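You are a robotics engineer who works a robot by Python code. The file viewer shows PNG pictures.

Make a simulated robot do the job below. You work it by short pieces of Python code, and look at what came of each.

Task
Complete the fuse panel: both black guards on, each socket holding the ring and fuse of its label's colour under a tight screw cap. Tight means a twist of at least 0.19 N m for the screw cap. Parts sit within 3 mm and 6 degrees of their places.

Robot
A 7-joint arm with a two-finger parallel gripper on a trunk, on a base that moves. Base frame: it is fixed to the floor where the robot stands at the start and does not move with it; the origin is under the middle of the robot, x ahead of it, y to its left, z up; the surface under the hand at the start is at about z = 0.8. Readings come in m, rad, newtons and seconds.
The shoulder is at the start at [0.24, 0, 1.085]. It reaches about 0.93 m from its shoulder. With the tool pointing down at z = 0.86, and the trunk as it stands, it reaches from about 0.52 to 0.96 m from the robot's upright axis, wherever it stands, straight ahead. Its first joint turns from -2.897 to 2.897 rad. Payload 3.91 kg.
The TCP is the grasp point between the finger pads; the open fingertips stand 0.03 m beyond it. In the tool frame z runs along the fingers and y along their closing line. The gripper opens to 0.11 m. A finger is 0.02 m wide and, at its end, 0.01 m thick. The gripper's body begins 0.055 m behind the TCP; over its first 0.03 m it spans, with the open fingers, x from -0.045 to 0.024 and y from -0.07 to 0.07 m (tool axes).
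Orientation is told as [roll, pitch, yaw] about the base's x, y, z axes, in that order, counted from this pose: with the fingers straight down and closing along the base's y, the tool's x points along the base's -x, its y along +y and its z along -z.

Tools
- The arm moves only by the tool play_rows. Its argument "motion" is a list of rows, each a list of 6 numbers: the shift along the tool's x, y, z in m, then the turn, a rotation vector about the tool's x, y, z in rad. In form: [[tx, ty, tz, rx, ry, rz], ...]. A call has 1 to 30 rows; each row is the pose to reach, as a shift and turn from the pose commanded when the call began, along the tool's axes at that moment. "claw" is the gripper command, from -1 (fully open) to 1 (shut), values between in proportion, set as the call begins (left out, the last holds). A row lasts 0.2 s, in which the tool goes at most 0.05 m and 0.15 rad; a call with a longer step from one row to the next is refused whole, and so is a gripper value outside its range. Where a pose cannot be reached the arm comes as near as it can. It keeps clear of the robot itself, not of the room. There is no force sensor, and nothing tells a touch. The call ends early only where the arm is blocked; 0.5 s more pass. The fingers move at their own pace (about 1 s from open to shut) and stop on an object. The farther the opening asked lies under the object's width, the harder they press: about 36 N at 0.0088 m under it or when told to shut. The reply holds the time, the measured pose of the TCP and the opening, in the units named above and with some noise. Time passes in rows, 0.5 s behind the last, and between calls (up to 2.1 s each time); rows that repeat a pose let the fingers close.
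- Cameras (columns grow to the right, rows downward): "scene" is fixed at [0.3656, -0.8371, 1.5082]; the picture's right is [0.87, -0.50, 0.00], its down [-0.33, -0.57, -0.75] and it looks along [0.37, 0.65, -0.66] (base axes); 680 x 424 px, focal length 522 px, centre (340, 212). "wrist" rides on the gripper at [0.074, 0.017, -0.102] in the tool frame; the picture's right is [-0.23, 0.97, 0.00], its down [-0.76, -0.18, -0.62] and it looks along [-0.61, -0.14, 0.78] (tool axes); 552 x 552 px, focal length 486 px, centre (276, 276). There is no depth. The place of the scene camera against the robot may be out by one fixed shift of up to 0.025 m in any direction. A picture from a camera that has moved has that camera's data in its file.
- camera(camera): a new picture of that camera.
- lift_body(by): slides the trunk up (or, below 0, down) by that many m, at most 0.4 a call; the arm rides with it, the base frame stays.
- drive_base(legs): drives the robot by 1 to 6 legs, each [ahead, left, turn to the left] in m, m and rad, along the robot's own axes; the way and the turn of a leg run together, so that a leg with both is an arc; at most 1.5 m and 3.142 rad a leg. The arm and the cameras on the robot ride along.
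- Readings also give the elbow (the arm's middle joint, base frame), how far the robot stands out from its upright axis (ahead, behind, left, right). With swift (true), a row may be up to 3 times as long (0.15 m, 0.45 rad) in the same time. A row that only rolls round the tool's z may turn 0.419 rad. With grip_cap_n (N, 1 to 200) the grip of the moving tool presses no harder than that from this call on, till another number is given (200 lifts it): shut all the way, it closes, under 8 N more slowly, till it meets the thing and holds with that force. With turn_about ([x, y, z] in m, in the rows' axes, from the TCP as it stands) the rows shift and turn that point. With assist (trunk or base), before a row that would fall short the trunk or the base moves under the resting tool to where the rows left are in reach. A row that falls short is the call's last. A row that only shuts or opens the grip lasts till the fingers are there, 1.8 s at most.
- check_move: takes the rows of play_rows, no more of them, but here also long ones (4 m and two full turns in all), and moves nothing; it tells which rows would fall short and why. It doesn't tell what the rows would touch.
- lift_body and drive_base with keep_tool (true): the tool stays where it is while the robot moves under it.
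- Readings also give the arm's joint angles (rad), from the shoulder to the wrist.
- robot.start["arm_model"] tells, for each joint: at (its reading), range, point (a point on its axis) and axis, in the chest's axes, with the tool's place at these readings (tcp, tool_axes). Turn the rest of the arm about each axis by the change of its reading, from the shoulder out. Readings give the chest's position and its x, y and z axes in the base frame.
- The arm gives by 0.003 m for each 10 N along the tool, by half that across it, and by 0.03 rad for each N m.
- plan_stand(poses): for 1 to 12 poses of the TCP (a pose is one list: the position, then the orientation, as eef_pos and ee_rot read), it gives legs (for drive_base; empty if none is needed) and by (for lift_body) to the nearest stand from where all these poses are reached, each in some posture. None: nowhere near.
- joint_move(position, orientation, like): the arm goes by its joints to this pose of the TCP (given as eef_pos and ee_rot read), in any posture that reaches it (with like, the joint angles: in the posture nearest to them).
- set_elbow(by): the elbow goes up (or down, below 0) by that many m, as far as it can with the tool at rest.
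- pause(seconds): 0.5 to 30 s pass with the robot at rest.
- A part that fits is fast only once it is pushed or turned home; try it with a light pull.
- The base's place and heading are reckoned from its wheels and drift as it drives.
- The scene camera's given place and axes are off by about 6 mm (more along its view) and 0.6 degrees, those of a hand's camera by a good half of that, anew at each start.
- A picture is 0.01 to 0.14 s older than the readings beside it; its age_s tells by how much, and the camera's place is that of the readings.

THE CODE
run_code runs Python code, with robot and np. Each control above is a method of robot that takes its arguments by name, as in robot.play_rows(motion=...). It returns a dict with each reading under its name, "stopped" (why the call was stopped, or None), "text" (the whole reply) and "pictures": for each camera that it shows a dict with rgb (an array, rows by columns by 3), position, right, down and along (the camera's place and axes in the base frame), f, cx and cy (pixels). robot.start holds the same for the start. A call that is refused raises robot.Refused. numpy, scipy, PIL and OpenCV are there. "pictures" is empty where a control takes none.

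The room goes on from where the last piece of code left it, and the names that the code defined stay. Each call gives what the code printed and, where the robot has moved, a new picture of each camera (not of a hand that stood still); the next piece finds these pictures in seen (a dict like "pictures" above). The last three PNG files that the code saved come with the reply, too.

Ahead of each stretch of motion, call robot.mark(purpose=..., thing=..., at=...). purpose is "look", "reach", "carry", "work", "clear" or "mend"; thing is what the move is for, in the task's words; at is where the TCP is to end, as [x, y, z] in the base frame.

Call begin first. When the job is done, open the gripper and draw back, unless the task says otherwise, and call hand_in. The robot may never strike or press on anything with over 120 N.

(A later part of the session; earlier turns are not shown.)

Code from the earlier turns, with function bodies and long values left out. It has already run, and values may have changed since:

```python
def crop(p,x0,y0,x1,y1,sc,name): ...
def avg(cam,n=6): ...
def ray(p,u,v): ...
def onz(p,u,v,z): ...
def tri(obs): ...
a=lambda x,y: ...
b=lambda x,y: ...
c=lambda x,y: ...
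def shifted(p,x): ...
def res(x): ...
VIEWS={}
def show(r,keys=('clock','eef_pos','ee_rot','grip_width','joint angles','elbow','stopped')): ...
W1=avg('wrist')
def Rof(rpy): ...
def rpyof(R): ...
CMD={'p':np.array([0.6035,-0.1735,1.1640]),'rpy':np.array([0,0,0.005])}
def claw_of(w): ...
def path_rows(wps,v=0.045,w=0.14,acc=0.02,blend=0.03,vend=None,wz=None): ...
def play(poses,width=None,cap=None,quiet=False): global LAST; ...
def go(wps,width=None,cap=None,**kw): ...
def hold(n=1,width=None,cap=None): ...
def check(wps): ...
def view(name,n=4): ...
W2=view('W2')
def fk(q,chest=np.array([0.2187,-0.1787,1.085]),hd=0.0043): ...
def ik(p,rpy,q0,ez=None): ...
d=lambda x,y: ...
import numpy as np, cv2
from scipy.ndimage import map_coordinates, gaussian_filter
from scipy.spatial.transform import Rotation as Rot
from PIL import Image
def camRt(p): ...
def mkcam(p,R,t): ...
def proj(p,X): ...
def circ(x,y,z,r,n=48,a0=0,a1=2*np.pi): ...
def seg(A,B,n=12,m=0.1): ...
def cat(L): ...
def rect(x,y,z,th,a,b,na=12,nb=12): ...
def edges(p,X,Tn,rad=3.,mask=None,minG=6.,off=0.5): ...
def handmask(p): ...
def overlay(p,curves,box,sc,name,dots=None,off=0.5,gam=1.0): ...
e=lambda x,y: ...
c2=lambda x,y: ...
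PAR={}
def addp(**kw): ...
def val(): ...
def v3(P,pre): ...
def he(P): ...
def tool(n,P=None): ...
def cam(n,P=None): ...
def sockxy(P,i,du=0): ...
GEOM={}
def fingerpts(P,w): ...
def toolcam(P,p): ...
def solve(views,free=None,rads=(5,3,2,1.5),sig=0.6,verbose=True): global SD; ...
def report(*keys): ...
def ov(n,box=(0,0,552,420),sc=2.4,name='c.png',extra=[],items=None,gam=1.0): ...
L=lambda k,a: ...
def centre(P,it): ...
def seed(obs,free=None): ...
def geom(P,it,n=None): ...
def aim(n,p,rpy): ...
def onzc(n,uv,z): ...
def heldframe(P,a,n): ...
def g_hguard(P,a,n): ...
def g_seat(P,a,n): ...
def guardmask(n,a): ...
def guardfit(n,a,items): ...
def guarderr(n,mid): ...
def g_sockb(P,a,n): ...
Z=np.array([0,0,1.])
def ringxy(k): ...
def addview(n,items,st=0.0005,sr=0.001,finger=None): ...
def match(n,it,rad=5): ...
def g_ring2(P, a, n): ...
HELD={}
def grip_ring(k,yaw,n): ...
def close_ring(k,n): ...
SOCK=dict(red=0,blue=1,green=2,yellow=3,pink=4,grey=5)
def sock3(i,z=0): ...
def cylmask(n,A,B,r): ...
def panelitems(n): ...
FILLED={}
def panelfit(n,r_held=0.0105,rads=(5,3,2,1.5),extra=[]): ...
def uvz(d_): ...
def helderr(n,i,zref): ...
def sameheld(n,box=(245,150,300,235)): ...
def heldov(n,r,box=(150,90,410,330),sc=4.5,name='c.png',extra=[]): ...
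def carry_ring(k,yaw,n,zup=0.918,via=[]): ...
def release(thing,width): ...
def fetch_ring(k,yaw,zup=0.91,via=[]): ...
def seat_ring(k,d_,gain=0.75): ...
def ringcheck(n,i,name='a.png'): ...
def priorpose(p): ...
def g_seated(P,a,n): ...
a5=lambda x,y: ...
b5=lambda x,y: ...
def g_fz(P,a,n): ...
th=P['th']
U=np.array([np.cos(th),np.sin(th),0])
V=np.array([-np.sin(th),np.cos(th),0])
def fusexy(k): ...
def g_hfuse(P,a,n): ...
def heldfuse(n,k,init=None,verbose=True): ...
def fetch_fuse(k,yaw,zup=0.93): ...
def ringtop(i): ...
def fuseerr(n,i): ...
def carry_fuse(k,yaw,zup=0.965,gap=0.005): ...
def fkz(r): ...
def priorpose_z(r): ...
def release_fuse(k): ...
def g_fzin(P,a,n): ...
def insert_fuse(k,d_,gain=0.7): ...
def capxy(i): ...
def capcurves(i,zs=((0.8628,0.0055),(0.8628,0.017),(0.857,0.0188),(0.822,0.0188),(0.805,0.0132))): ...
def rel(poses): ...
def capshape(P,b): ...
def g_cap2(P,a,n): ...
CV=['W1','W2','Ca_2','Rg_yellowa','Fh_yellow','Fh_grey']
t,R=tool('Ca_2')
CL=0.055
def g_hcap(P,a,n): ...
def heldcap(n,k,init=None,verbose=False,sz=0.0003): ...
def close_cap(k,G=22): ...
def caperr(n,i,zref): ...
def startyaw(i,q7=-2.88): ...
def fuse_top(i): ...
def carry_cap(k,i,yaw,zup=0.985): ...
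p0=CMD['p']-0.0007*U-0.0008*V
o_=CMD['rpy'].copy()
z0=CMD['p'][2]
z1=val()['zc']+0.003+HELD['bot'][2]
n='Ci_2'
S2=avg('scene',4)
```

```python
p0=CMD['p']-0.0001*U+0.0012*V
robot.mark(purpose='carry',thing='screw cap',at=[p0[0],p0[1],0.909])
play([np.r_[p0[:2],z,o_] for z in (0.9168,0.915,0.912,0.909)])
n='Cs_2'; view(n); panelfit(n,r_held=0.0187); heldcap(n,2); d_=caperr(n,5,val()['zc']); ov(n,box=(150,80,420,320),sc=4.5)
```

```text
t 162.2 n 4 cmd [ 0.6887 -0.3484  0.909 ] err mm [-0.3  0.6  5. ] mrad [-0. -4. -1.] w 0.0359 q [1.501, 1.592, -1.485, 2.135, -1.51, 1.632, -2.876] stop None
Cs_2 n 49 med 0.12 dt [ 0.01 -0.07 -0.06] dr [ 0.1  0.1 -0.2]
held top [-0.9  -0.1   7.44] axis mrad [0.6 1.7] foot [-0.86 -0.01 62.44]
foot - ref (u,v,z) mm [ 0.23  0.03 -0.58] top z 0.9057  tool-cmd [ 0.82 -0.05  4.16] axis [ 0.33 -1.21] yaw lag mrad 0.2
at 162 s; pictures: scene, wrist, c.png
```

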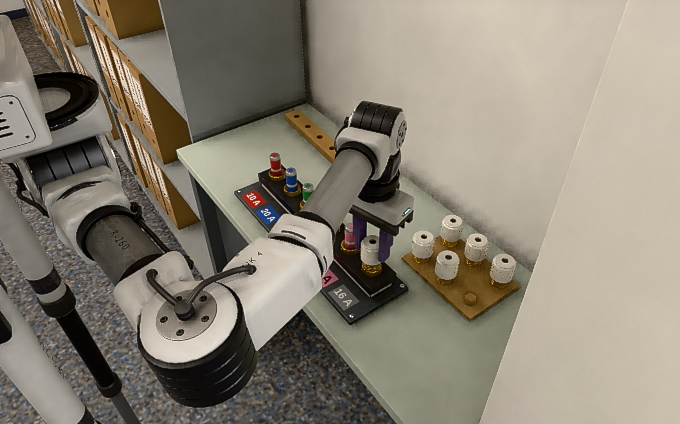

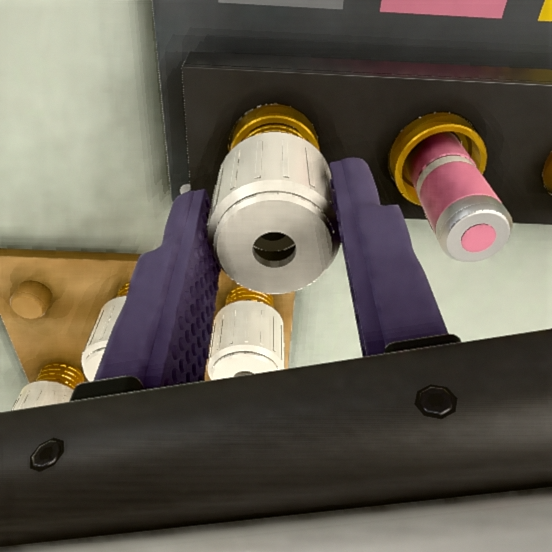

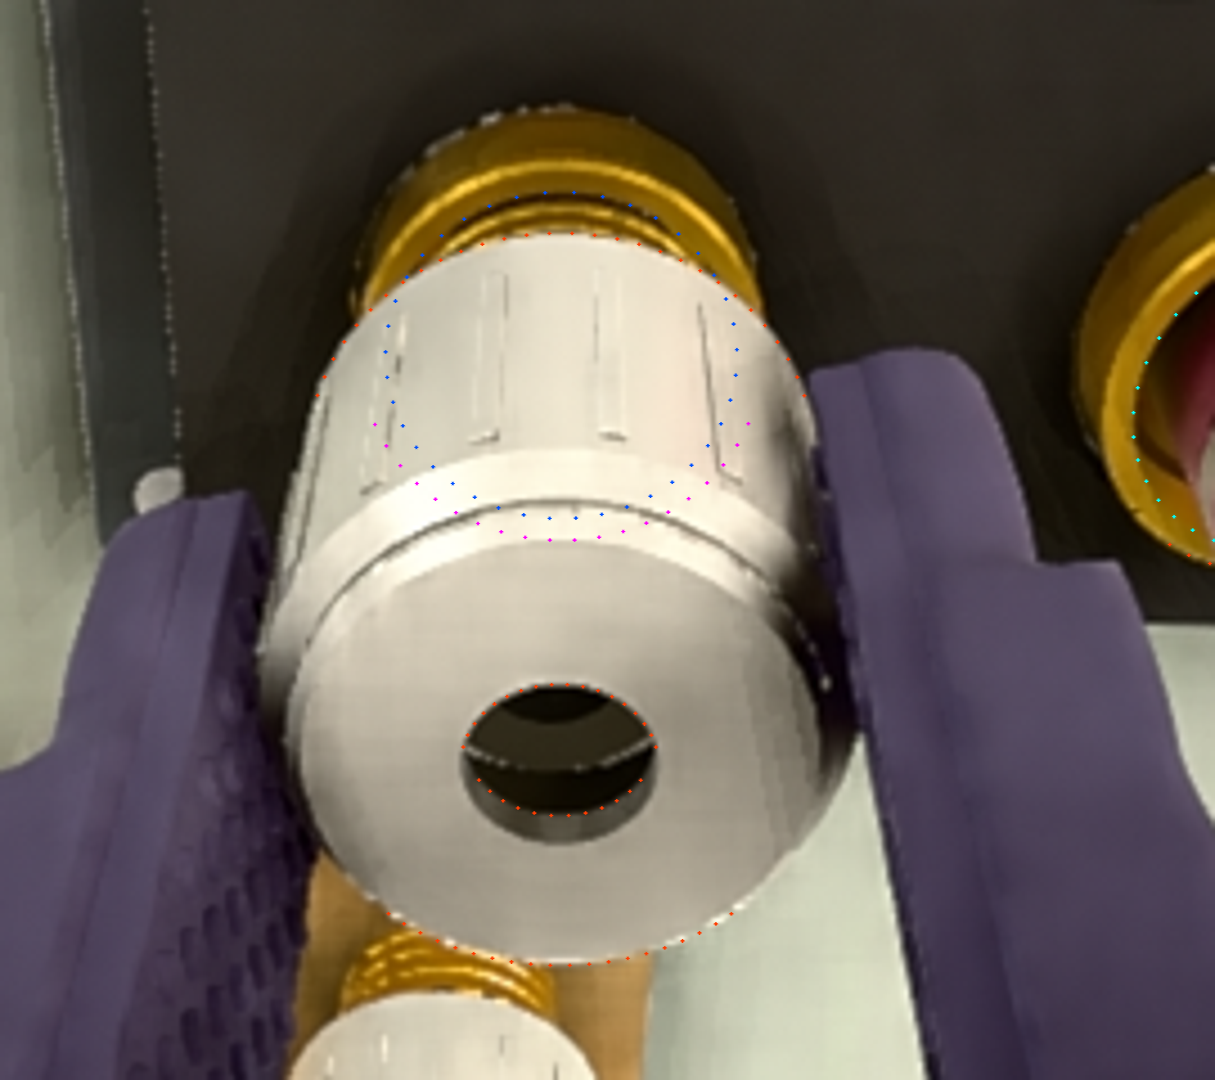

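```python
def ribs(n):
    """grey profile of the cap's side against the angle, in the tool frame"""
    P=val(); c=toolcam(P,VIEWS[n]); g=cv2.cvtColor(VIEWS[n]['rgb'],cv2.COLOR_RGB2GRAY).astype(np.float32)
    ang=np.radians(np.arange(-45,70,0.25)); zs=np.linspace(0.0075,0.030,46)
    A,Zz=np.meshgrid(ang,zs); top=HELD['top']; ax=HELD['ax']
    X=top+Zz[...,None]*ax+np.stack([0.0187*np.cos(A),0.0187*np.sin(A),0*A],-1); uv=proj(c,X)-0.5
    im=map_coordinates(g,[uv[...,1],uv[...,0]],order=3); pr=im.mean(0); pr=pr-gaussian_filter(pr,14)
    return pr,im
def slip(n0,n1):
    a_,_=ribs(n0); b_,_=ribs(n1); sc=[]
    for s in range(-45,46):
        x=a_[50:-50]; y=b_[50+s:len(b_)-50+s]; sc.append(np.corrcoef(x,y)[0,1])
    k=int(np.argmax(sc)); return (k-45)*0.25,round(sc[k],2),round(sc[45],2)
def twist(ang,dz=0,step=0.3,shift=np.zeros(3)):
    mid=HELD['top']+0.03*HELD['ax']; c_=CMD['p']+Rof(CMD['rpy'])@mid; y0=CMD['rpy'][2]; n_=1
    while True:
        st=np.array([min(step,0.13*(j+1),0.10+0.12*(n_-1-j)) for j in range(n_)])
        if st.sum()>=abs(ang): break
        n_+=1
    f=np.cumsum(st)/st.sum()
    rows=[np.r_[c_+x*(dz*Z+shift)-Rof([0,0,y0-x*ang])@mid,0,0,y0-x*ang] for x in f]
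    try: return play(rows)
    except robot.Refused as ex:
        print('refused',ex)
        if step>0.149: return twist(ang,dz,0.148,shift)
        raise
def capstate(n,k,i,ref):
    view(n); panelfit(n,r_held=0.0187,rads=(4,2,1.5)); heldcap(n,k); d_=caperr(n,i,val()['zc']); s=slip(ref,n); print('rib shift deg, corr, corr at 0:',s); return d_,s
robot.mark(purpose='work',thing='screw cap',at=[float(x) for x in CMD['p']])
twist(2.1,dz=-0.0005)
capstate('Ct_2a',2,5,'Cs_2'); ov('Ct_2a')
```

```text
t 164.4 n 9 cmd [ 0.6897 -0.3473  0.9085] err mm [0.3 0.4 3.3] mrad [-1. -4.  0.] w 0.0359 q [1.501, 1.621, -1.515, 2.135, -1.501, 1.588, -0.777] stop None
Traceback (most recent call last):
  File "code58", line 32, in <module>
    capstate('Ct_2a',2,5,'Cs_2'); ov('Ct_2a')
    ~~~~~~~~^^^^^^^^^^^^^^^^^^^^
  File "code58", line 29, in capstate
    view(n); panelfit(n,r_held=0.0187,rads=(4,2,1.5)); heldcap(n,k); d_=caperr(n,i,val()['zc']); s=slip(ref,n); print('rib shift deg, corr, corr at 0:',s); return d_,s
             ~~~~~~~~^^^^^^^^^^^^^^^^^^^^^^^^^^^^^^^^
  File "code32", line 30, in panelfit
    solve([n],free=lambda k:k in[n+a_+b_ for a_ in'tr' for b_ in'012'],rads=rads)
    ~~~~~^^^^^^^^^^^^^^^^^^^^^^^^^^^^^^^^^^^^^^^^^^^^^^^^^^^^^^^^^^^^^^^^^^^^^^^^
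KeyError: 'Ct_2a'
at 164 s; pictures: scene, wrist
```

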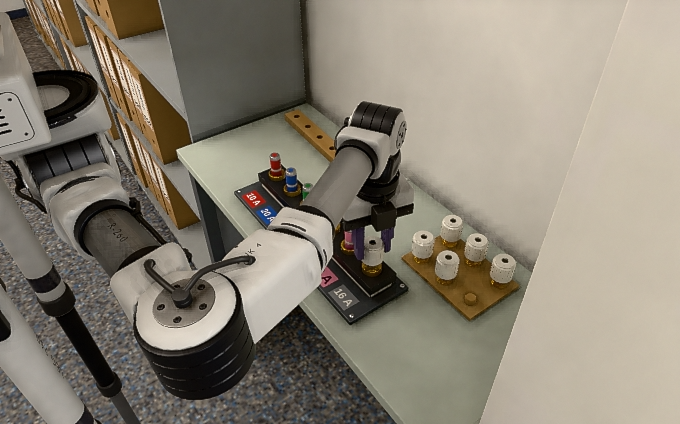

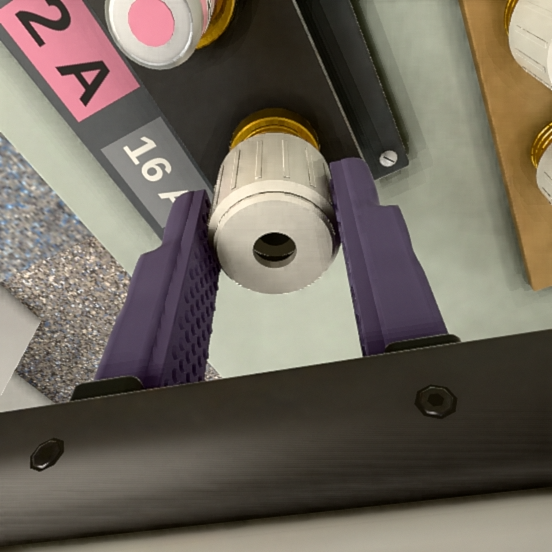

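```python
def cylmask(n,A,B,r):
    c=cam(n); m=np.zeros((552,552),np.uint8)
    K=np.vstack([circ(*A,r,24)[0],circ(*B,r,24)[0]])
    if ((K-c['position'])@c['along']).min()<0.025: return m
    cv2.fillConvexPoly(m,cv2.convexHull(proj(c,K).astype(np.int32)),1); return m
_solve=solve
def solve(views,**kw):
    try: return _solve(views,**kw)
    except KeyError as ex: print('no edges',ex)
capstate('Ct_2a',2,5,'Cs_2'); ov('Ct_2a')
Image.fromarray(np.clip(np.vstack([(ribs(n)[1]-ribs(n)[1].mean())*4+128 for n in('Cg_2','Ch_2','Cs_2','Ct_2a')]),0,255).astype(np.uint8)).resize((1150,600)).save('a.png')
```

```text
Ct_2a n 41 med 0.07 dt [-0.37 -0.32  0.58] dr [0.  0.5 0.2]
held top [-1.36 -0.11  7.95] axis mrad [ 5.8 -2.2] foot [-1.04 -0.23 62.95]
foot - ref (u,v,z) mm [-0.36 -0.3  -2.52] top z 0.9038  tool-cmd [ 0.3  -0.36  3.22] axis [2.7  5.53] yaw lag mrad 1.0
rib shift deg, corr, corr at 0: (0.0, np.float64(0.33), np.float64(0.33))
at 164 s; pictures: c.png, a.png
```

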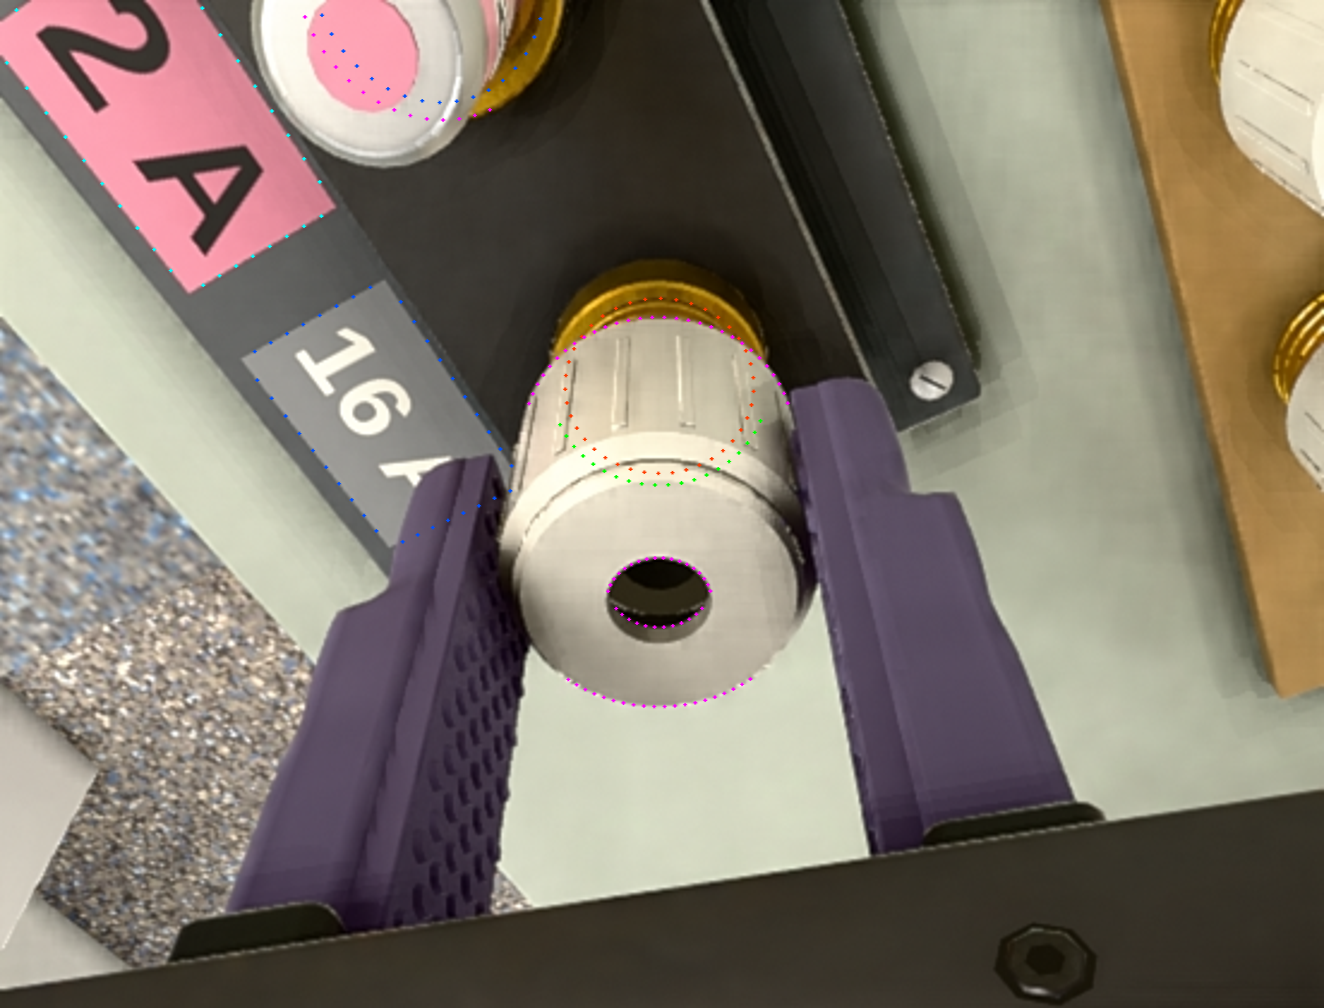

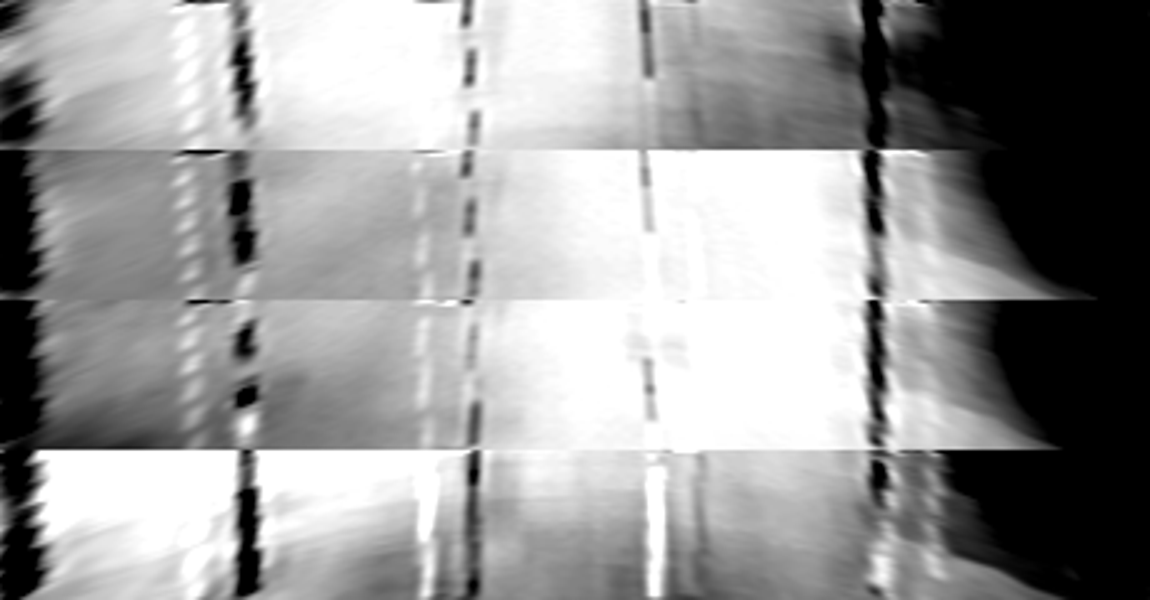

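```python
def ribs(n):
    P=val(); c=toolcam(P,VIEWS[n]); g=cv2.cvtColor(VIEWS[n]['rgb'],cv2.COLOR_RGB2GRAY).astype(np.float32)
    ang=np.radians(np.arange(-40,66,0.25)); zs=np.linspace(0.009,0.029,40)
    A,Zz=np.meshgrid(ang,zs); top=HELD['top']; ax=HELD['ax']
    X=top+Zz[...,None]*ax+np.stack([0.0187*np.cos(A),0.0187*np.sin(A),0*A],-1); uv=proj(c,X)-0.5
    im=map_coordinates(g,[uv[...,1],uv[...,0]],order=3)
    hp=np.abs(gaussian_filter(im,(1,2.5),order=(0,2))); pr=gaussian_filter(np.sqrt(hp.mean(0)),3); pr=pr-gaussian_filter(pr,40)
    return pr,im
print(slip('Cs_2','Ct_2a'),slip('Cg_2','Ct_2a'))
twist(2.0,dz=-0.0012)
d_,s=capstate('Ct_2b',2,5,'Cs_2')
if abs(s[0])<1.5:
    twist(1.68,dz=-0.001)
    d_,s=capstate('Ct_2c',2,5,'Cs_2'); ov('Ct_2c')
else: ov('Ct_2b')
```

```text
(0.25, np.float64(0.87), np.float64(0.86)) (0.5, np.float64(0.88), np.float64(0.85))
t 166.7 n 9 cmd [ 0.6902 -0.3492  0.9073] err mm [0.8 0.6 4.1] mrad [-1. -2.  2.] w 0.0359 q [1.504, 1.688, -1.545, 2.131, -1.459, 1.529, 1.21] stop None
Ct_2b n 40 med 0.07 dt [ 0.28 -0.31  0.23] dr [-0.3  0.  -0.5]
held top [-1.1  -0.13  7.48] axis mrad [0.6 0.6] foot [-1.06 -0.1  62.48]
foot - ref (u,v,z) mm [ 0.05  0.13 -2.99] top z 0.9033  tool-cmd [0.76 0.38 3.49] axis [ 1.8  -1.66] yaw lag mrad 3.5
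rib shift deg, corr, corr at 0: (0.5, np.float64(0.94), np.float64(0.9))
t 168.6 n 8 cmd [ 0.6886 -0.3493  0.9063] err mm [0.4 1.2 3.3] mrad [-0. -4.  5.] w 0.0359 q [1.508, 1.745, -1.59, 2.136, -1.435, 1.459, 2.882] stop None
Ct_2c n 86 med 0.09 dt [ 0.12 -0.25  0.21] dr [-0.1 -0.2  0.6]
held top [-1.2  -0.13  7.33] axis mrad [5.2 3.4] foot [-0.91  0.06 62.33]
foot - ref (u,v,z) mm [ 0.13  0.01 -4.08] top z 0.9022  tool-cmd [0.99 0.2  3.24] axis [-2.77 -1.56] yaw lag mrad 5.3
rib shift deg, corr, corr at 0: (0.75, np.float64(0.96), np.float64(0.89))
at 169 s; pictures: scene, wrist, c.png
```

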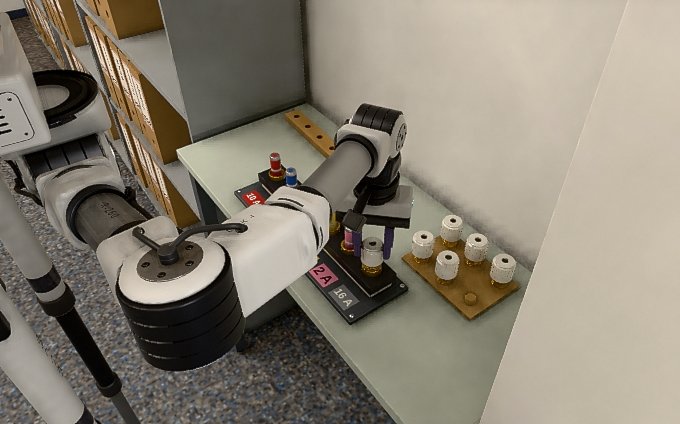

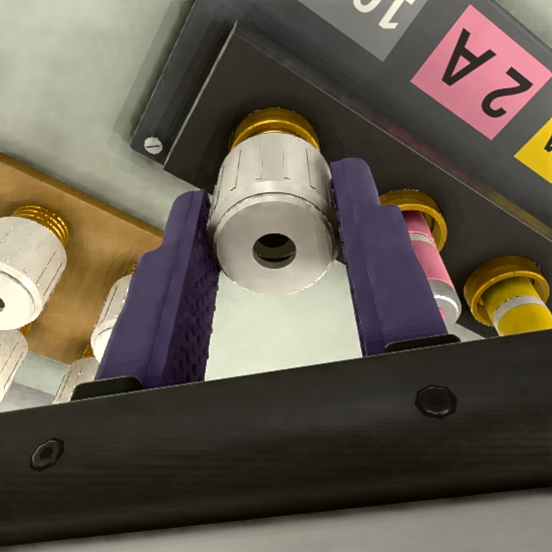

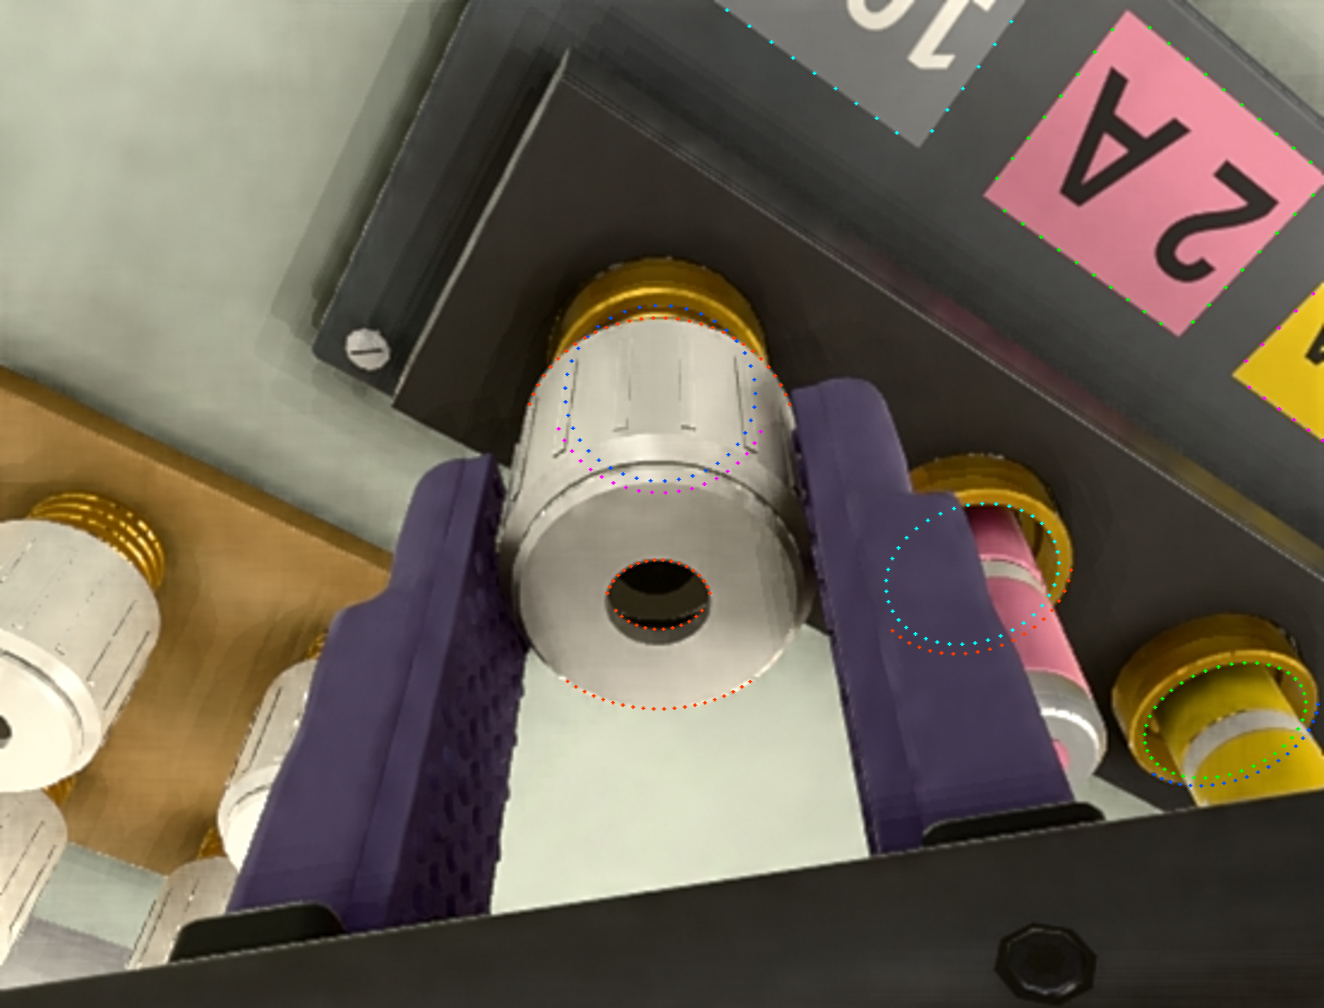

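```python
def spin(ang,p1,step=0.4):
    """free turn of the open hand, counter-clockwise for ang>0, ending at p1"""
    p0=CMD['p'].copy(); y0=CMD['rpy'][2]; n_=1
    while True:
        st=np.array([min(step,0.17*(j+1),0.10+0.15*(n_-1-j)) for j in range(n_)])
        if st.sum()>=abs(ang): break
        n_+=1
    f=np.cumsum(st)/st.sum()
    return play([np.r_[p0+min(1,3*x)*(p1-p0),0,0,y0+x*ang] for x in f])
def regrip(k,i,ztop,ang,tag,G=22):
    robot.mark(purpose='reach',thing='screw cap',at=sock3(i,ztop+0.008).tolist())
    hold(1,width=0.050)
    spin(ang,sock3(i,ztop+0.0085)-0.0005*U+0.0001*V)
    hold(1,width=0.0,cap=G)
    n='Cr_%d%s'%(k,tag); view(n); panelfit(n,r_held=0.0187,rads=(4,2,1.5)); t,R=tool(n); top=R.T@(sock3(i,ztop)-t)
    heldcap(n,k,(top,R.T@-Z)); caperr(n,i,val()['zc']); robot.mark(purpose='work',thing='screw cap',at=CMD['p'].tolist()); return n
ref=regrip(2,5,0.9022,5.74,'a')
for j,ang in enumerate([1.0,1.2,1.2,1.2,1.15]):
    twist(ang,dz=-0.0036*ang/6.283-(0.001 if j==0 else 0))
    n='Cu_2%d'%j; d_,s=capstate(n,2,5,ref)
    if abs(s[0])>1.5 or s[2]<0.6: break
ov(n)
```

```text
t 169.1 n 1 cmd [ 0.6886 -0.3493  0.9063] err mm [ 1.  -0.2 -1.7] mrad [-2. -4. -3.] w 0.0499 q [1.51, 1.742, -1.597, 2.138, -1.442, 1.454, 2.89] stop None
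t 172.9 n 17 cmd [ 0.6897 -0.3483  0.9107] err mm [ 1.4 -0.1 -0.6] mrad [6. 2. 2.] w 0.0499 q [1.499, 1.576, -1.491, 2.131, -1.52, 1.635, -2.841] stop None
t 173.8 n 1 cmd [ 0.6897 -0.3483  0.9107] err mm [ 1.4 -0.2 -0.5] mrad [ 4.  1. -1.] w 0.0362 q [1.499, 1.576, -1.491, 2.131, -1.518, 1.635, -2.838] stop None
Cr_2a n 47 med 0.11 dt [ 0.51 -0.18 -0.03] dr [ 0.  -0.2 -0.3]
held top [0.2  0.02 7.46] axis mrad [-0.1 -4.8] foot [ 0.19 -0.24 62.46]
foot - ref (u,v,z) mm [ 0.16  0.06 -3.93] top z 0.9024  tool-cmd [ 0.94 -0.09 -0.88] axis [-1.14  0.65] yaw lag mrad -0.5
t 175.3 n 5 cmd [ 0.6898 -0.3485  0.9091] err mm [ 1.2 -0.2  0.5] mrad [ 2. -1. -3.] w 0.0359 q [1.501, 1.583, -1.504, 2.133, -1.524, 1.618, -1.838] stop None
Cu_20 n 31 med 0.13 dt [-0.32  0.05  0.48] dr [-0.1  0.2  0.1]
held top [ 0.02 -0.03  7.73] axis mrad [ 3.7 -2.6] foot [ 0.23 -0.17 62.73]
foot - ref (u,v,z) mm [-0.09  0.04 -4.43] top z 0.9019  tool-cmd [ 0.52 -0.01  0.47] axis [-2.8   2.63] yaw lag mrad -0.6
rib shift deg, corr, corr at 0: (0.25, np.float64(0.92), np.float64(0.91))
t 176.8 n 6 cmd [ 0.6897 -0.3486  0.9084] err mm [-0.1  0.4  0.5] mrad [ 1. -2. -1.] w 0.0359 q [1.504, 1.606, -1.517, 2.136, -1.513, 1.593, -0.641] stop None
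Cu_21 n 47 med 0.09 dt [ 0.06 -0.25  0.35] dr [-0.3  0.1  0. ]
held top [-0.2 -0.1  8.1] axis mrad [ 5.4 -1.4] foot [ 0.1  -0.18 63.1 ]
foot - ref (u,v,z) mm [-0.17 -0.04 -5.53] top z 0.9008  tool-cmd [ 0.28 -0.02  0.42] axis [4.61 6.68] yaw lag mrad 2.4
rib shift deg, corr, corr at 0: (0.25, np.float64(0.85), np.float64(0.85))
t 178.4 n 6 cmd [ 0.6896 -0.3487  0.9078] err mm [ 0.8  1.3 -0.2] mrad [-2. -2. -7.] w 0.0359 q [1.504, 1.642, -1.532, 2.136, -1.492, 1.566, 0.567] stop None
Cu_22 n 40 med 0.26 dt [ 0.13 -0.25  0.24] dr [-0.3 -0.1  0.7]
held top [ 0.18 -0.01  7.53] axis mrad [-2.8 -2.7] foot [ 0.02 -0.16 62.53]
foot - ref (u,v,z) mm [-0.4   0.04 -5.81] top z 0.9005  tool-cmd [0.22 0.42 0.26] axis [-2.26  0.22] yaw lag mrad -5.4
rib shift deg, corr, corr at 0: (0.25, np.float64(0.96), np.float64(0.96))
t 179.9 n 6 cmd [ 0.6895 -0.3486  0.9071] err mm [1.2 0.2 1.4] mrad [-1.  0.  2.] w 0.0359 q [1.504, 1.686, -1.552, 2.135, -1.464, 1.525, 1.756] stop None
Cu_23 n 55 med 0.11 dt [ 0.12 -0.6  -0.3 ] dr [-0.5 -0.1 -0.1]
held top [ 0.08 -0.08  7.66] axis mrad [-0.9 -1.6] foot [ 0.03 -0.17 62.66]
foot - ref (u,v,z) mm [ 0.05 -0.02 -6.16] top z 0.9001  tool-cmd [0.55 0.26 0.73] axis [1.64 0.26] yaw lag mrad 1.3
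rib shift deg, corr, corr at 0: (0.25, np.float64(0.97), np.float64(0.97))
t 181.5 n 6 cmd [ 0.6896 -0.3485  0.9064] err mm [ 1.5  0.8 -0.5] mrad [-1.  1. -4.] w 0.0359 q [1.504, 1.737, -1.583, 2.135, -1.436, 1.471, 2.902] stop None
Cu_24 n 80 med 0.08 dt [ 0.1  -0.7   0.58] dr [ 0.2  0.7 -1.2]
held top [-0.01 -0.05  7.68] axis mrad [ 1.4 -1.5] foot [ 0.07 -0.14 62.68]
foot - ref (u,v,z) mm [ 0.17  0.1  -7.17] top z 0.8991  tool-cmd [0.74 0.3  0.4 ] axis [ 0.07 -1.08] yaw lag mrad -2.2
rib shift deg, corr, corr at 0: (0.25, np.float64(0.97), np.float64(0.97))
at 181 s; pictures: scene, wrist, c.png
```

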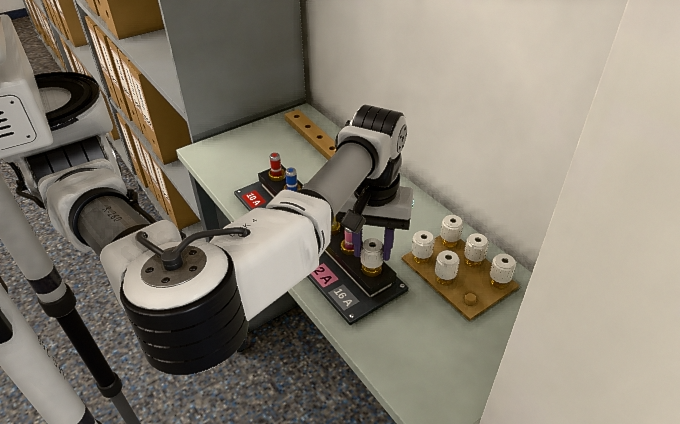

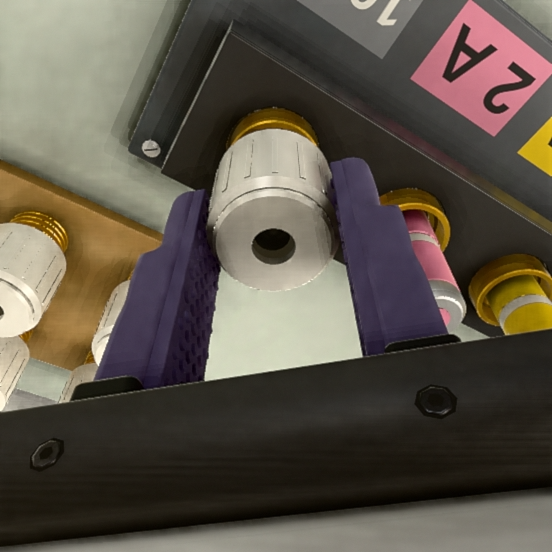

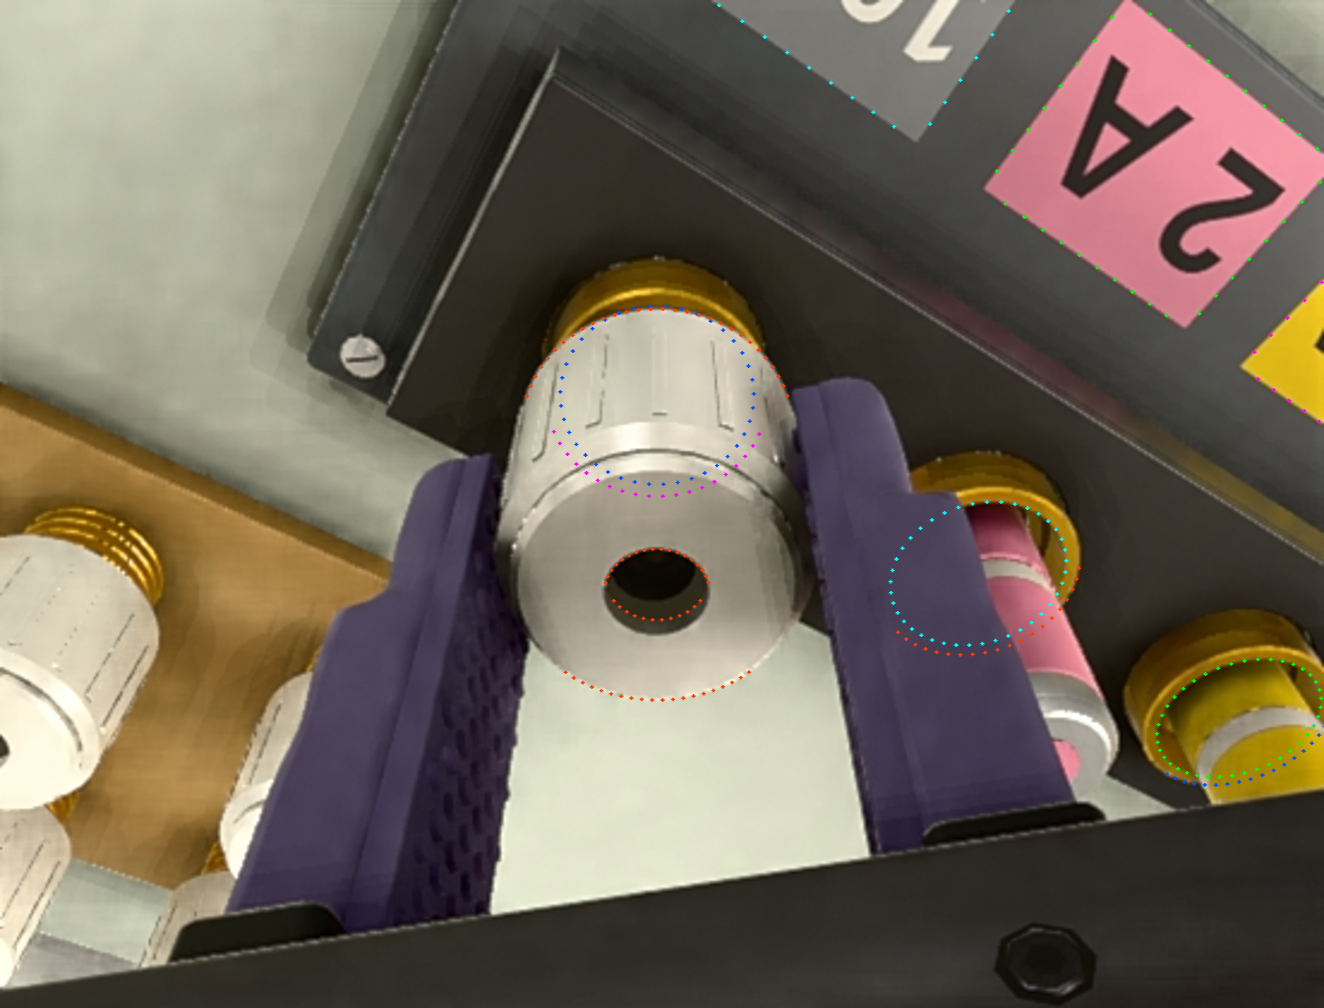

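```python
ref=regrip(2,5,0.8991,4.2,'b')
tot=0
for j,ang in enumerate([1.0,0.7,0.7,0.6,0.6,0.6]):
    twist(ang,dz=-0.0036*ang/6.283-(0.0007 if j==0 else 0),step=0.22); tot+=ang
    n='Cv_2%d'%j; d_,s=capstate(n,2,5,ref); print('turned',round(tot,2))
    if abs(s[0])>1.5 or s[2]<0.6: break
ov(n)
```

```text
t 182.2 n 1 cmd [ 0.6896 -0.3485  0.9064] err mm [-0.4  1.2 -0.6] mrad [ 0.  0. -6.] w 0.0499 q [1.508, 1.735, -1.587, 2.135, -1.438, 1.471, 2.902] stop None
t 185.2 n 13 cmd [ 0.6897 -0.3483  0.9076] err mm [ 0.2  0.3 -0.6] mrad [ 2. -2.  4.] w 0.0499 q [1.504, 1.604, -1.503, 2.133, -1.504, 1.609, -1.297] stop None
t 186.2 n 1 cmd [ 0.6897 -0.3483  0.9076] err mm [ 0.2 -0.3 -0.1] mrad [ 2. -2. -1.] w 0.0358 q [1.504, 1.604, -1.503, 2.133, -1.506, 1.607, -1.288] stop None
Cr_2b n 45 med 0.11 dt [ 0.18 -0.02  0.29] dr [-0.   0.1  0.1]
held top [ 0.19 -0.07  8.07] axis mrad [ 1.9 -2.4] foot [ 0.3  -0.2  63.07]
foot - ref (u,v,z) mm [-0.09 -0.21 -7.28] top z 0.899  tool-cmd [ 0.52 -0.68 -0.51] axis [-0.24  3.29] yaw lag mrad -2.8
t 187.8 n 6 cmd [ 0.6894 -0.3483  0.9063] err mm [-0.3 -0.6  0.2] mrad [-3. -4. -4.] w 0.0358 q [1.506, 1.611, -1.522, 2.138, -1.513, 1.588, -0.286] stop None
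Cv_20 n 55 med 0.1 dt [0.53 0.21 0.18] dr [-0.3 -0.5  0.6]
held top [ 0.04 -0.13  8.37] axis mrad [ 3.5 -0.1] foot [ 0.23 -0.13 63.37]
foot - ref (u,v,z) mm [-0.21 -0.15 -7.95] top z 0.8983  tool-cmd [ 0.27 -0.36  0.39] axis [5.9  1.37] yaw lag mrad -2.1
rib shift deg, corr, corr at 0: (-0.5, np.float64(0.89), np.float64(0.87))
turned 1.0
t 189.1 n 5 cmd [ 0.6893 -0.3483  0.9059] err mm [-0.4 -0.3  0.2] mrad [-1. -2.  0.] w 0.0358 q [1.504, 1.635, -1.538, 2.138, -1.501, 1.564, 0.412] stop None
Cv_21 n 35 med 0.16 dt [ 0.43 -0.38  0.44] dr [-0.  -0.1  0. ]
held top [ 0.28 -0.06  8.02] axis mrad [-0.6 -0.5] foot [ 0.25 -0.09 63.02]
foot - ref (u,v,z) mm [-0.24  0.03 -8.36] top z 0.8979  tool-cmd [ 0.36 -0.05  0.03] axis [ 0.38 -1.49] yaw lag mrad 0.5
rib shift deg, corr, corr at 0: (-0.25, np.float64(0.88), np.float64(0.87))
turned 1.7
t 190.4 n 5 cmd [ 0.6893 -0.3481  0.9055] err mm [ 0.9  0.1 -0.2] mrad [-1.  0.  5.] w 0.0358 q [1.504, 1.656, -1.543, 2.136, -1.487, 1.55, 1.105] stop None
Cv_22 n 49 med 0.05 dt [0.06 0.14 0.71] dr [0.2 0.  0.2]
held top [ 0.35 -0.09  8.03] axis mrad [-2.8 -1.2] foot [ 0.2  -0.16 63.03]
foot - ref (u,v,z) mm [-0.14  0.15 -8.6 ] top z 0.8977  tool-cmd [0.49 0.06 0.2 ] axis [-1.42 -0.65] yaw lag mrad 5.2
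rib shift deg, corr, corr at 0: (-0.25, np.float64(0.93), np.float64(0.93))
turned 2.4
t 191.5 n 4 cmd [ 0.6893 -0.348   0.9052] err mm [0.3 0.1 0. ] mrad [ 2. -6.  9.] w 0.0356 q [1.508, 1.681, -1.559, 2.14, -1.473, 1.518, 1.7] stop None
Cv_23 n 50 med 0.1 dt [0.37 0.19 0.13] dr [ 0.1 -0.   0.4]
held top [ 0.81 -0.26  7.27] axis mrad [-0.1  4.3] foot [ 0.81 -0.02 62.27]
foot - ref (u,v,z) mm [ 0.01  0.2  -8.98] top z 0.8973  tool-cmd [ 0.27  0.48 -0.6 ] axis [-0.32 -1.11] yaw lag mrad 8.4
rib shift deg, corr, corr at 0: (-1.25, np.float64(0.91), np.float64(0.78))
turned 3.0
t 192.8 n 4 cmd [ 0.6898 -0.3478  0.9048] err mm [ 0.8  1.5 -1.5] mrad [ 2. -4.  8.] w 0.0353 q [1.504, 1.696, -1.571, 2.138, -1.466, 1.499, 2.299] stop None
Cv_24 n 101 med 0.08 dt [-0.11 -0.57  0.39] dr [-0.5  0.2 -0.2]
held top [ 0.43 -0.25  6.83] axis mrad [7.3 4.3] foot [ 0.83 -0.01 61.83]
foot - ref (u,v,z) mm [ 0.14  0.3  -9.27] top z 0.897  tool-cmd [ 0.4   0.51 -0.98] axis [-1.6  -5.33] yaw lag mrad 9.0
rib shift deg, corr, corr at 0: (9.5, np.float64(0.86), np.float64(-0.52))
turned 3.6
at 193 s; pictures: scene, wrist, c.png
```

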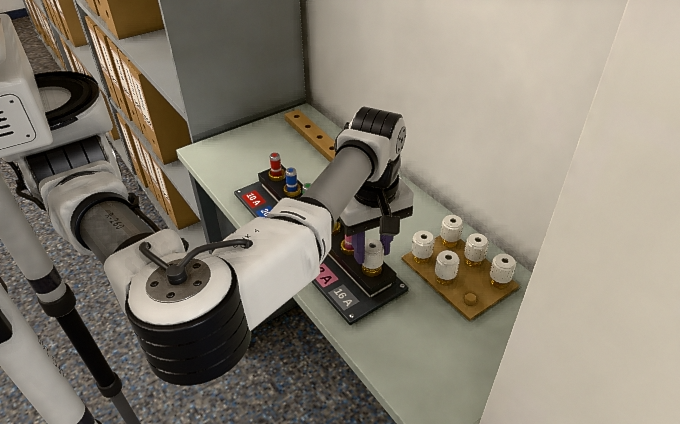

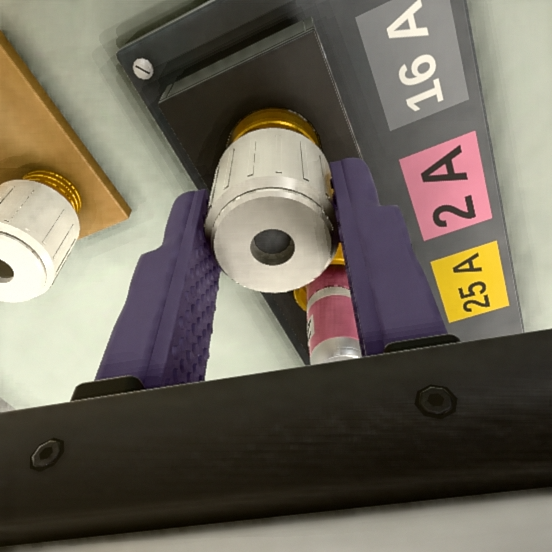

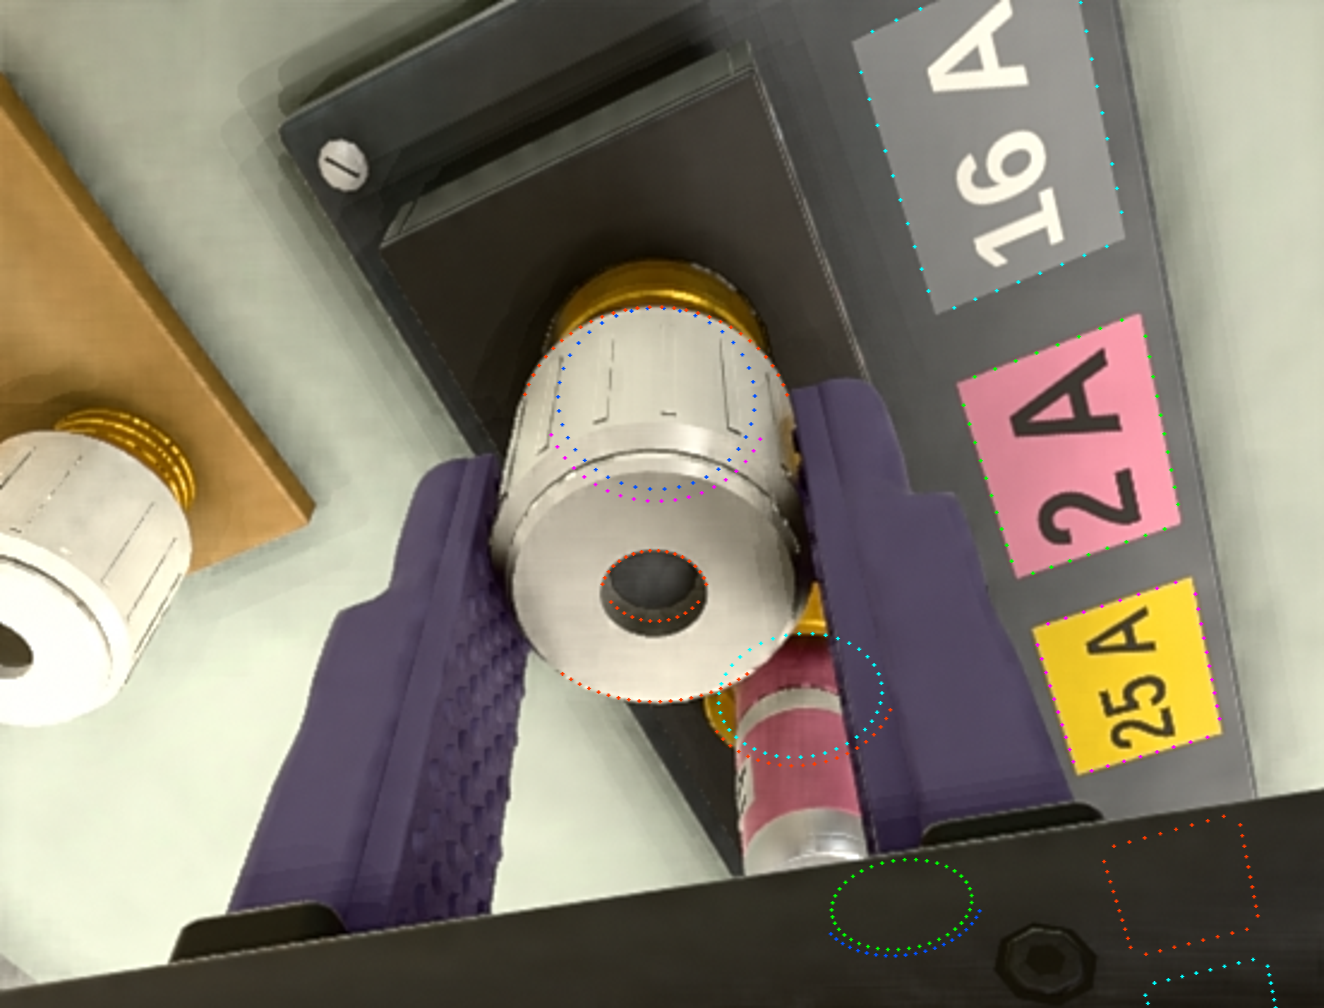

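```python
mid=HELD['top']+0.03*HELD['ax']; c_=CMD['p']+Rof(CMD['rpy'])@mid; y0=CMD['rpy'][2]
play([np.r_[c_-Rof([0,0,y0-x])@mid,0,0,y0-x] for x in(0.04,0.10,0.17,0.23,0.27)],width=0.0,cap=30)
d_,s=capstate('Cw_2',2,5,'Cv_24')
Image.fromarray(np.clip(np.vstack([(ribs(n)[1]-gaussian_filter(ribs(n)[1],(0,15)))*6+128 for n in(ref,'Cv_22','Cv_23','Cv_24','Cw_2')]),0,255).astype(np.uint8)).resize((1060,500)).save('a.png')
```

```text
t 194.1 n 5 cmd [ 0.69   -0.3478  0.9048] err mm [ 0.7  1.  -1.6] mrad [-2.  1.  9.] w 0.0358 q [1.503, 1.712, -1.581, 2.136, -1.457, 1.487, 2.567] stop None
Cw_2 n 87 med 0.13 dt [ 0.26 -0.54  0.03] dr [-0.6 -0.1  2.1]
held top [-0.13 -0.23  6.74] axis mrad [5.1 2.5] foot [ 0.15 -0.09 61.74]
foot - ref (u,v,z) mm [ 0.13  0.24 -9.59] top z 0.8967  tool-cmd [ 0.3  -0.04 -1.39] axis [-4.54 -4.5 ] yaw lag mrad 10.3
rib shift deg, corr, corr at 0: (7.75, np.float64(0.87), np.float64(-0.39))
at 194 s; pictures: scene, wrist, a.png
```

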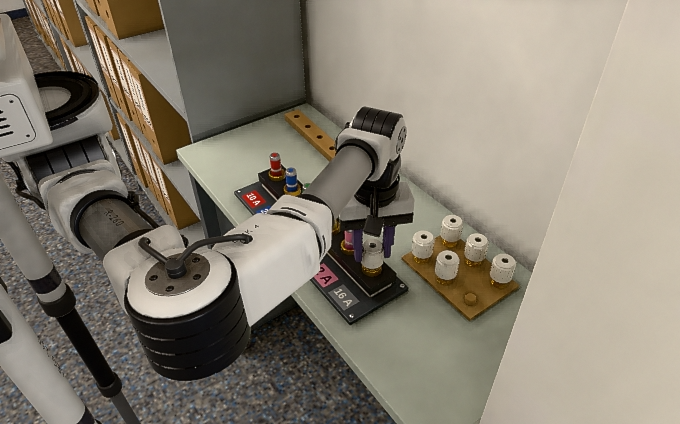

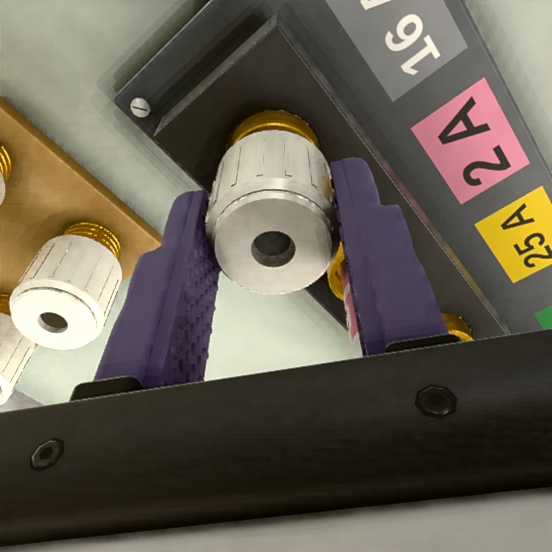

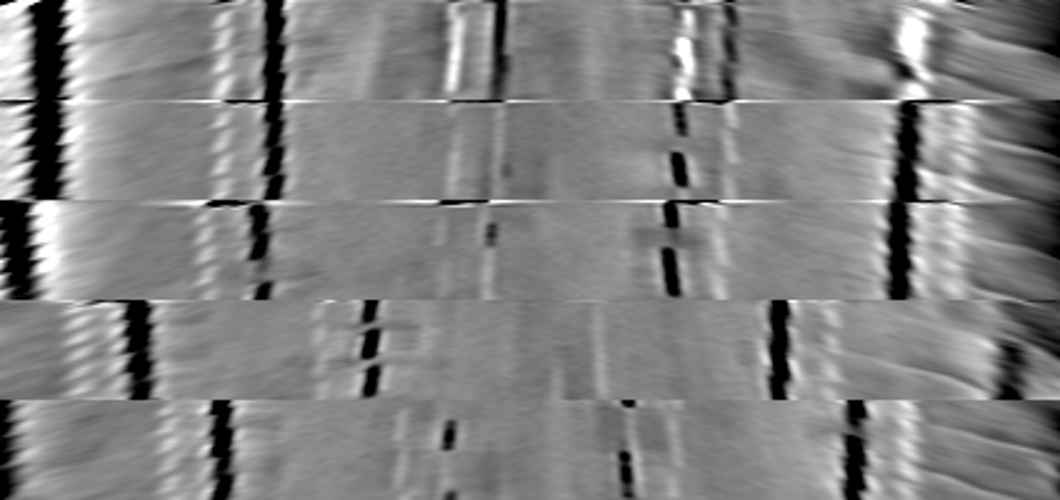

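```python
def g_tcap(P,a,n):
    c=VIEWS[n]['position']; x,y=sockxy(P,int(a)); X,Tn=capshape(P,np.arctan2(c[1]-y,c[0]-x)); return X+[x,y,P['ztight'+a]],Tn
GEOM['tcap']=g_tcap
def done_cap(k,i):
    release('screw cap',0.053); FILLED[i]=(0.8973,0.0187)
    n='Cd_%d'%k; view(n); panelfit(n,r_held=0,rads=(4,2,1.5)); addp(**{'ztight%d'%i:(0.8973,0.002)})
    old=VIEWS[n]['items']; m2=VIEWS[n]['mask2']; VIEWS[n]['items']=['tcap:%d'%i]; VIEWS[n]['mask2']=None
    solve([n],free=lambda q:q=='ztight%d'%i,rads=(4,2,1.5),verbose=False); VIEWS[n]['items']=old; VIEWS[n]['mask2']=m2
    print('released cap top z',round(val()['ztight%d'%i],4))
LEFT=[0,1,3,4,5]
def fetch_cap(k,yaw):
    gp=capxy(k)+0.8718*Z-0.0003*U-0.0002*V; p0=CMD['p'].copy(); y0=CMD['rpy'][2]
    ua=min(U@gp,0.76); va=V@gp+0.25*(V@p0-V@gp)*(U@gp>0.8)
    wps=[(np.r_[p0[:2],0.935],[0,0,y0+0.15]),(np.r_[p0[:2],0.955],[0,0,y0+0.6])]
    if U@gp>0.8: wps+=[(ua*U+va*V+0.95*Z,[0,0,yaw-0.5])]
    wps+=[(np.r_[gp[:2],0.935],[0,0,yaw]),(gp,[0,0,yaw])]
    rows=path_rows(wps,v=0.045,wz=0.38,acc=0.013,blend=[0.012]+[0.02]*(len(wps)-3)+[0.026],vend=0.003)
    rr=robot.check_move(motion=rel(rows[:30])); assert 'every row' in rr['text'],rr['text']
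    robot.mark(purpose='reach',thing='screw cap',at=gp.tolist()); play(rows)
    n='Ca_%d'%k; view(n); addview(n,['cap2:%d'%k],st=0.0007); m=match(n,'cap2:%d'%k); print('before closing',m,LAST['stands out'])
    if m[0]<45 or m[1]>3.5: ov(n); raise RuntimeError('cap not where expected')
    solve([n],free=lambda q:q.startswith(n),rads=(5,3,1.5)); close_cap(k,G=30); LEFT.remove(k)
done_cap(2,5)
fetch_cap(1,th-0.3)
d_=carry_cap(1,4,startyaw(4)); ov('Ch_1')
```

```text
t 195.0 n 1 cmd [ 0.69   -0.3478  0.9048] err mm [-0.4 -0.1 -0.8] mrad [-1.  1. -0.] w 0.053 q [1.503, 1.712, -1.581, 2.136, -1.457, 1.487, 2.576] stop None
Cd_2 n 85 med 0.07 dt [ 0.44 -0.33 -0.1 ] dr [-0.5 -0.2  0.1]
released cap top z 0.898
Traceback (most recent call last):
  File "code64", line 25, in <module>
    fetch_cap(1,th-0.3)
    ~~~~~~~~~^^^^^^^^^^
  File "code64", line 20, in fetch_cap
    robot.mark(purpose='reach',thing='screw cap',at=gp.tolist()); play(rows)
                                                                  ~~~~^^^^^^
  File "code7", line 39, in play
    r=robot.play_rows(motion=rel(chunk),**kw); LAST=r
Refused: row 3 steps farther than a row can; nothing moved
at 195 s; pictures: scene, wrist
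```

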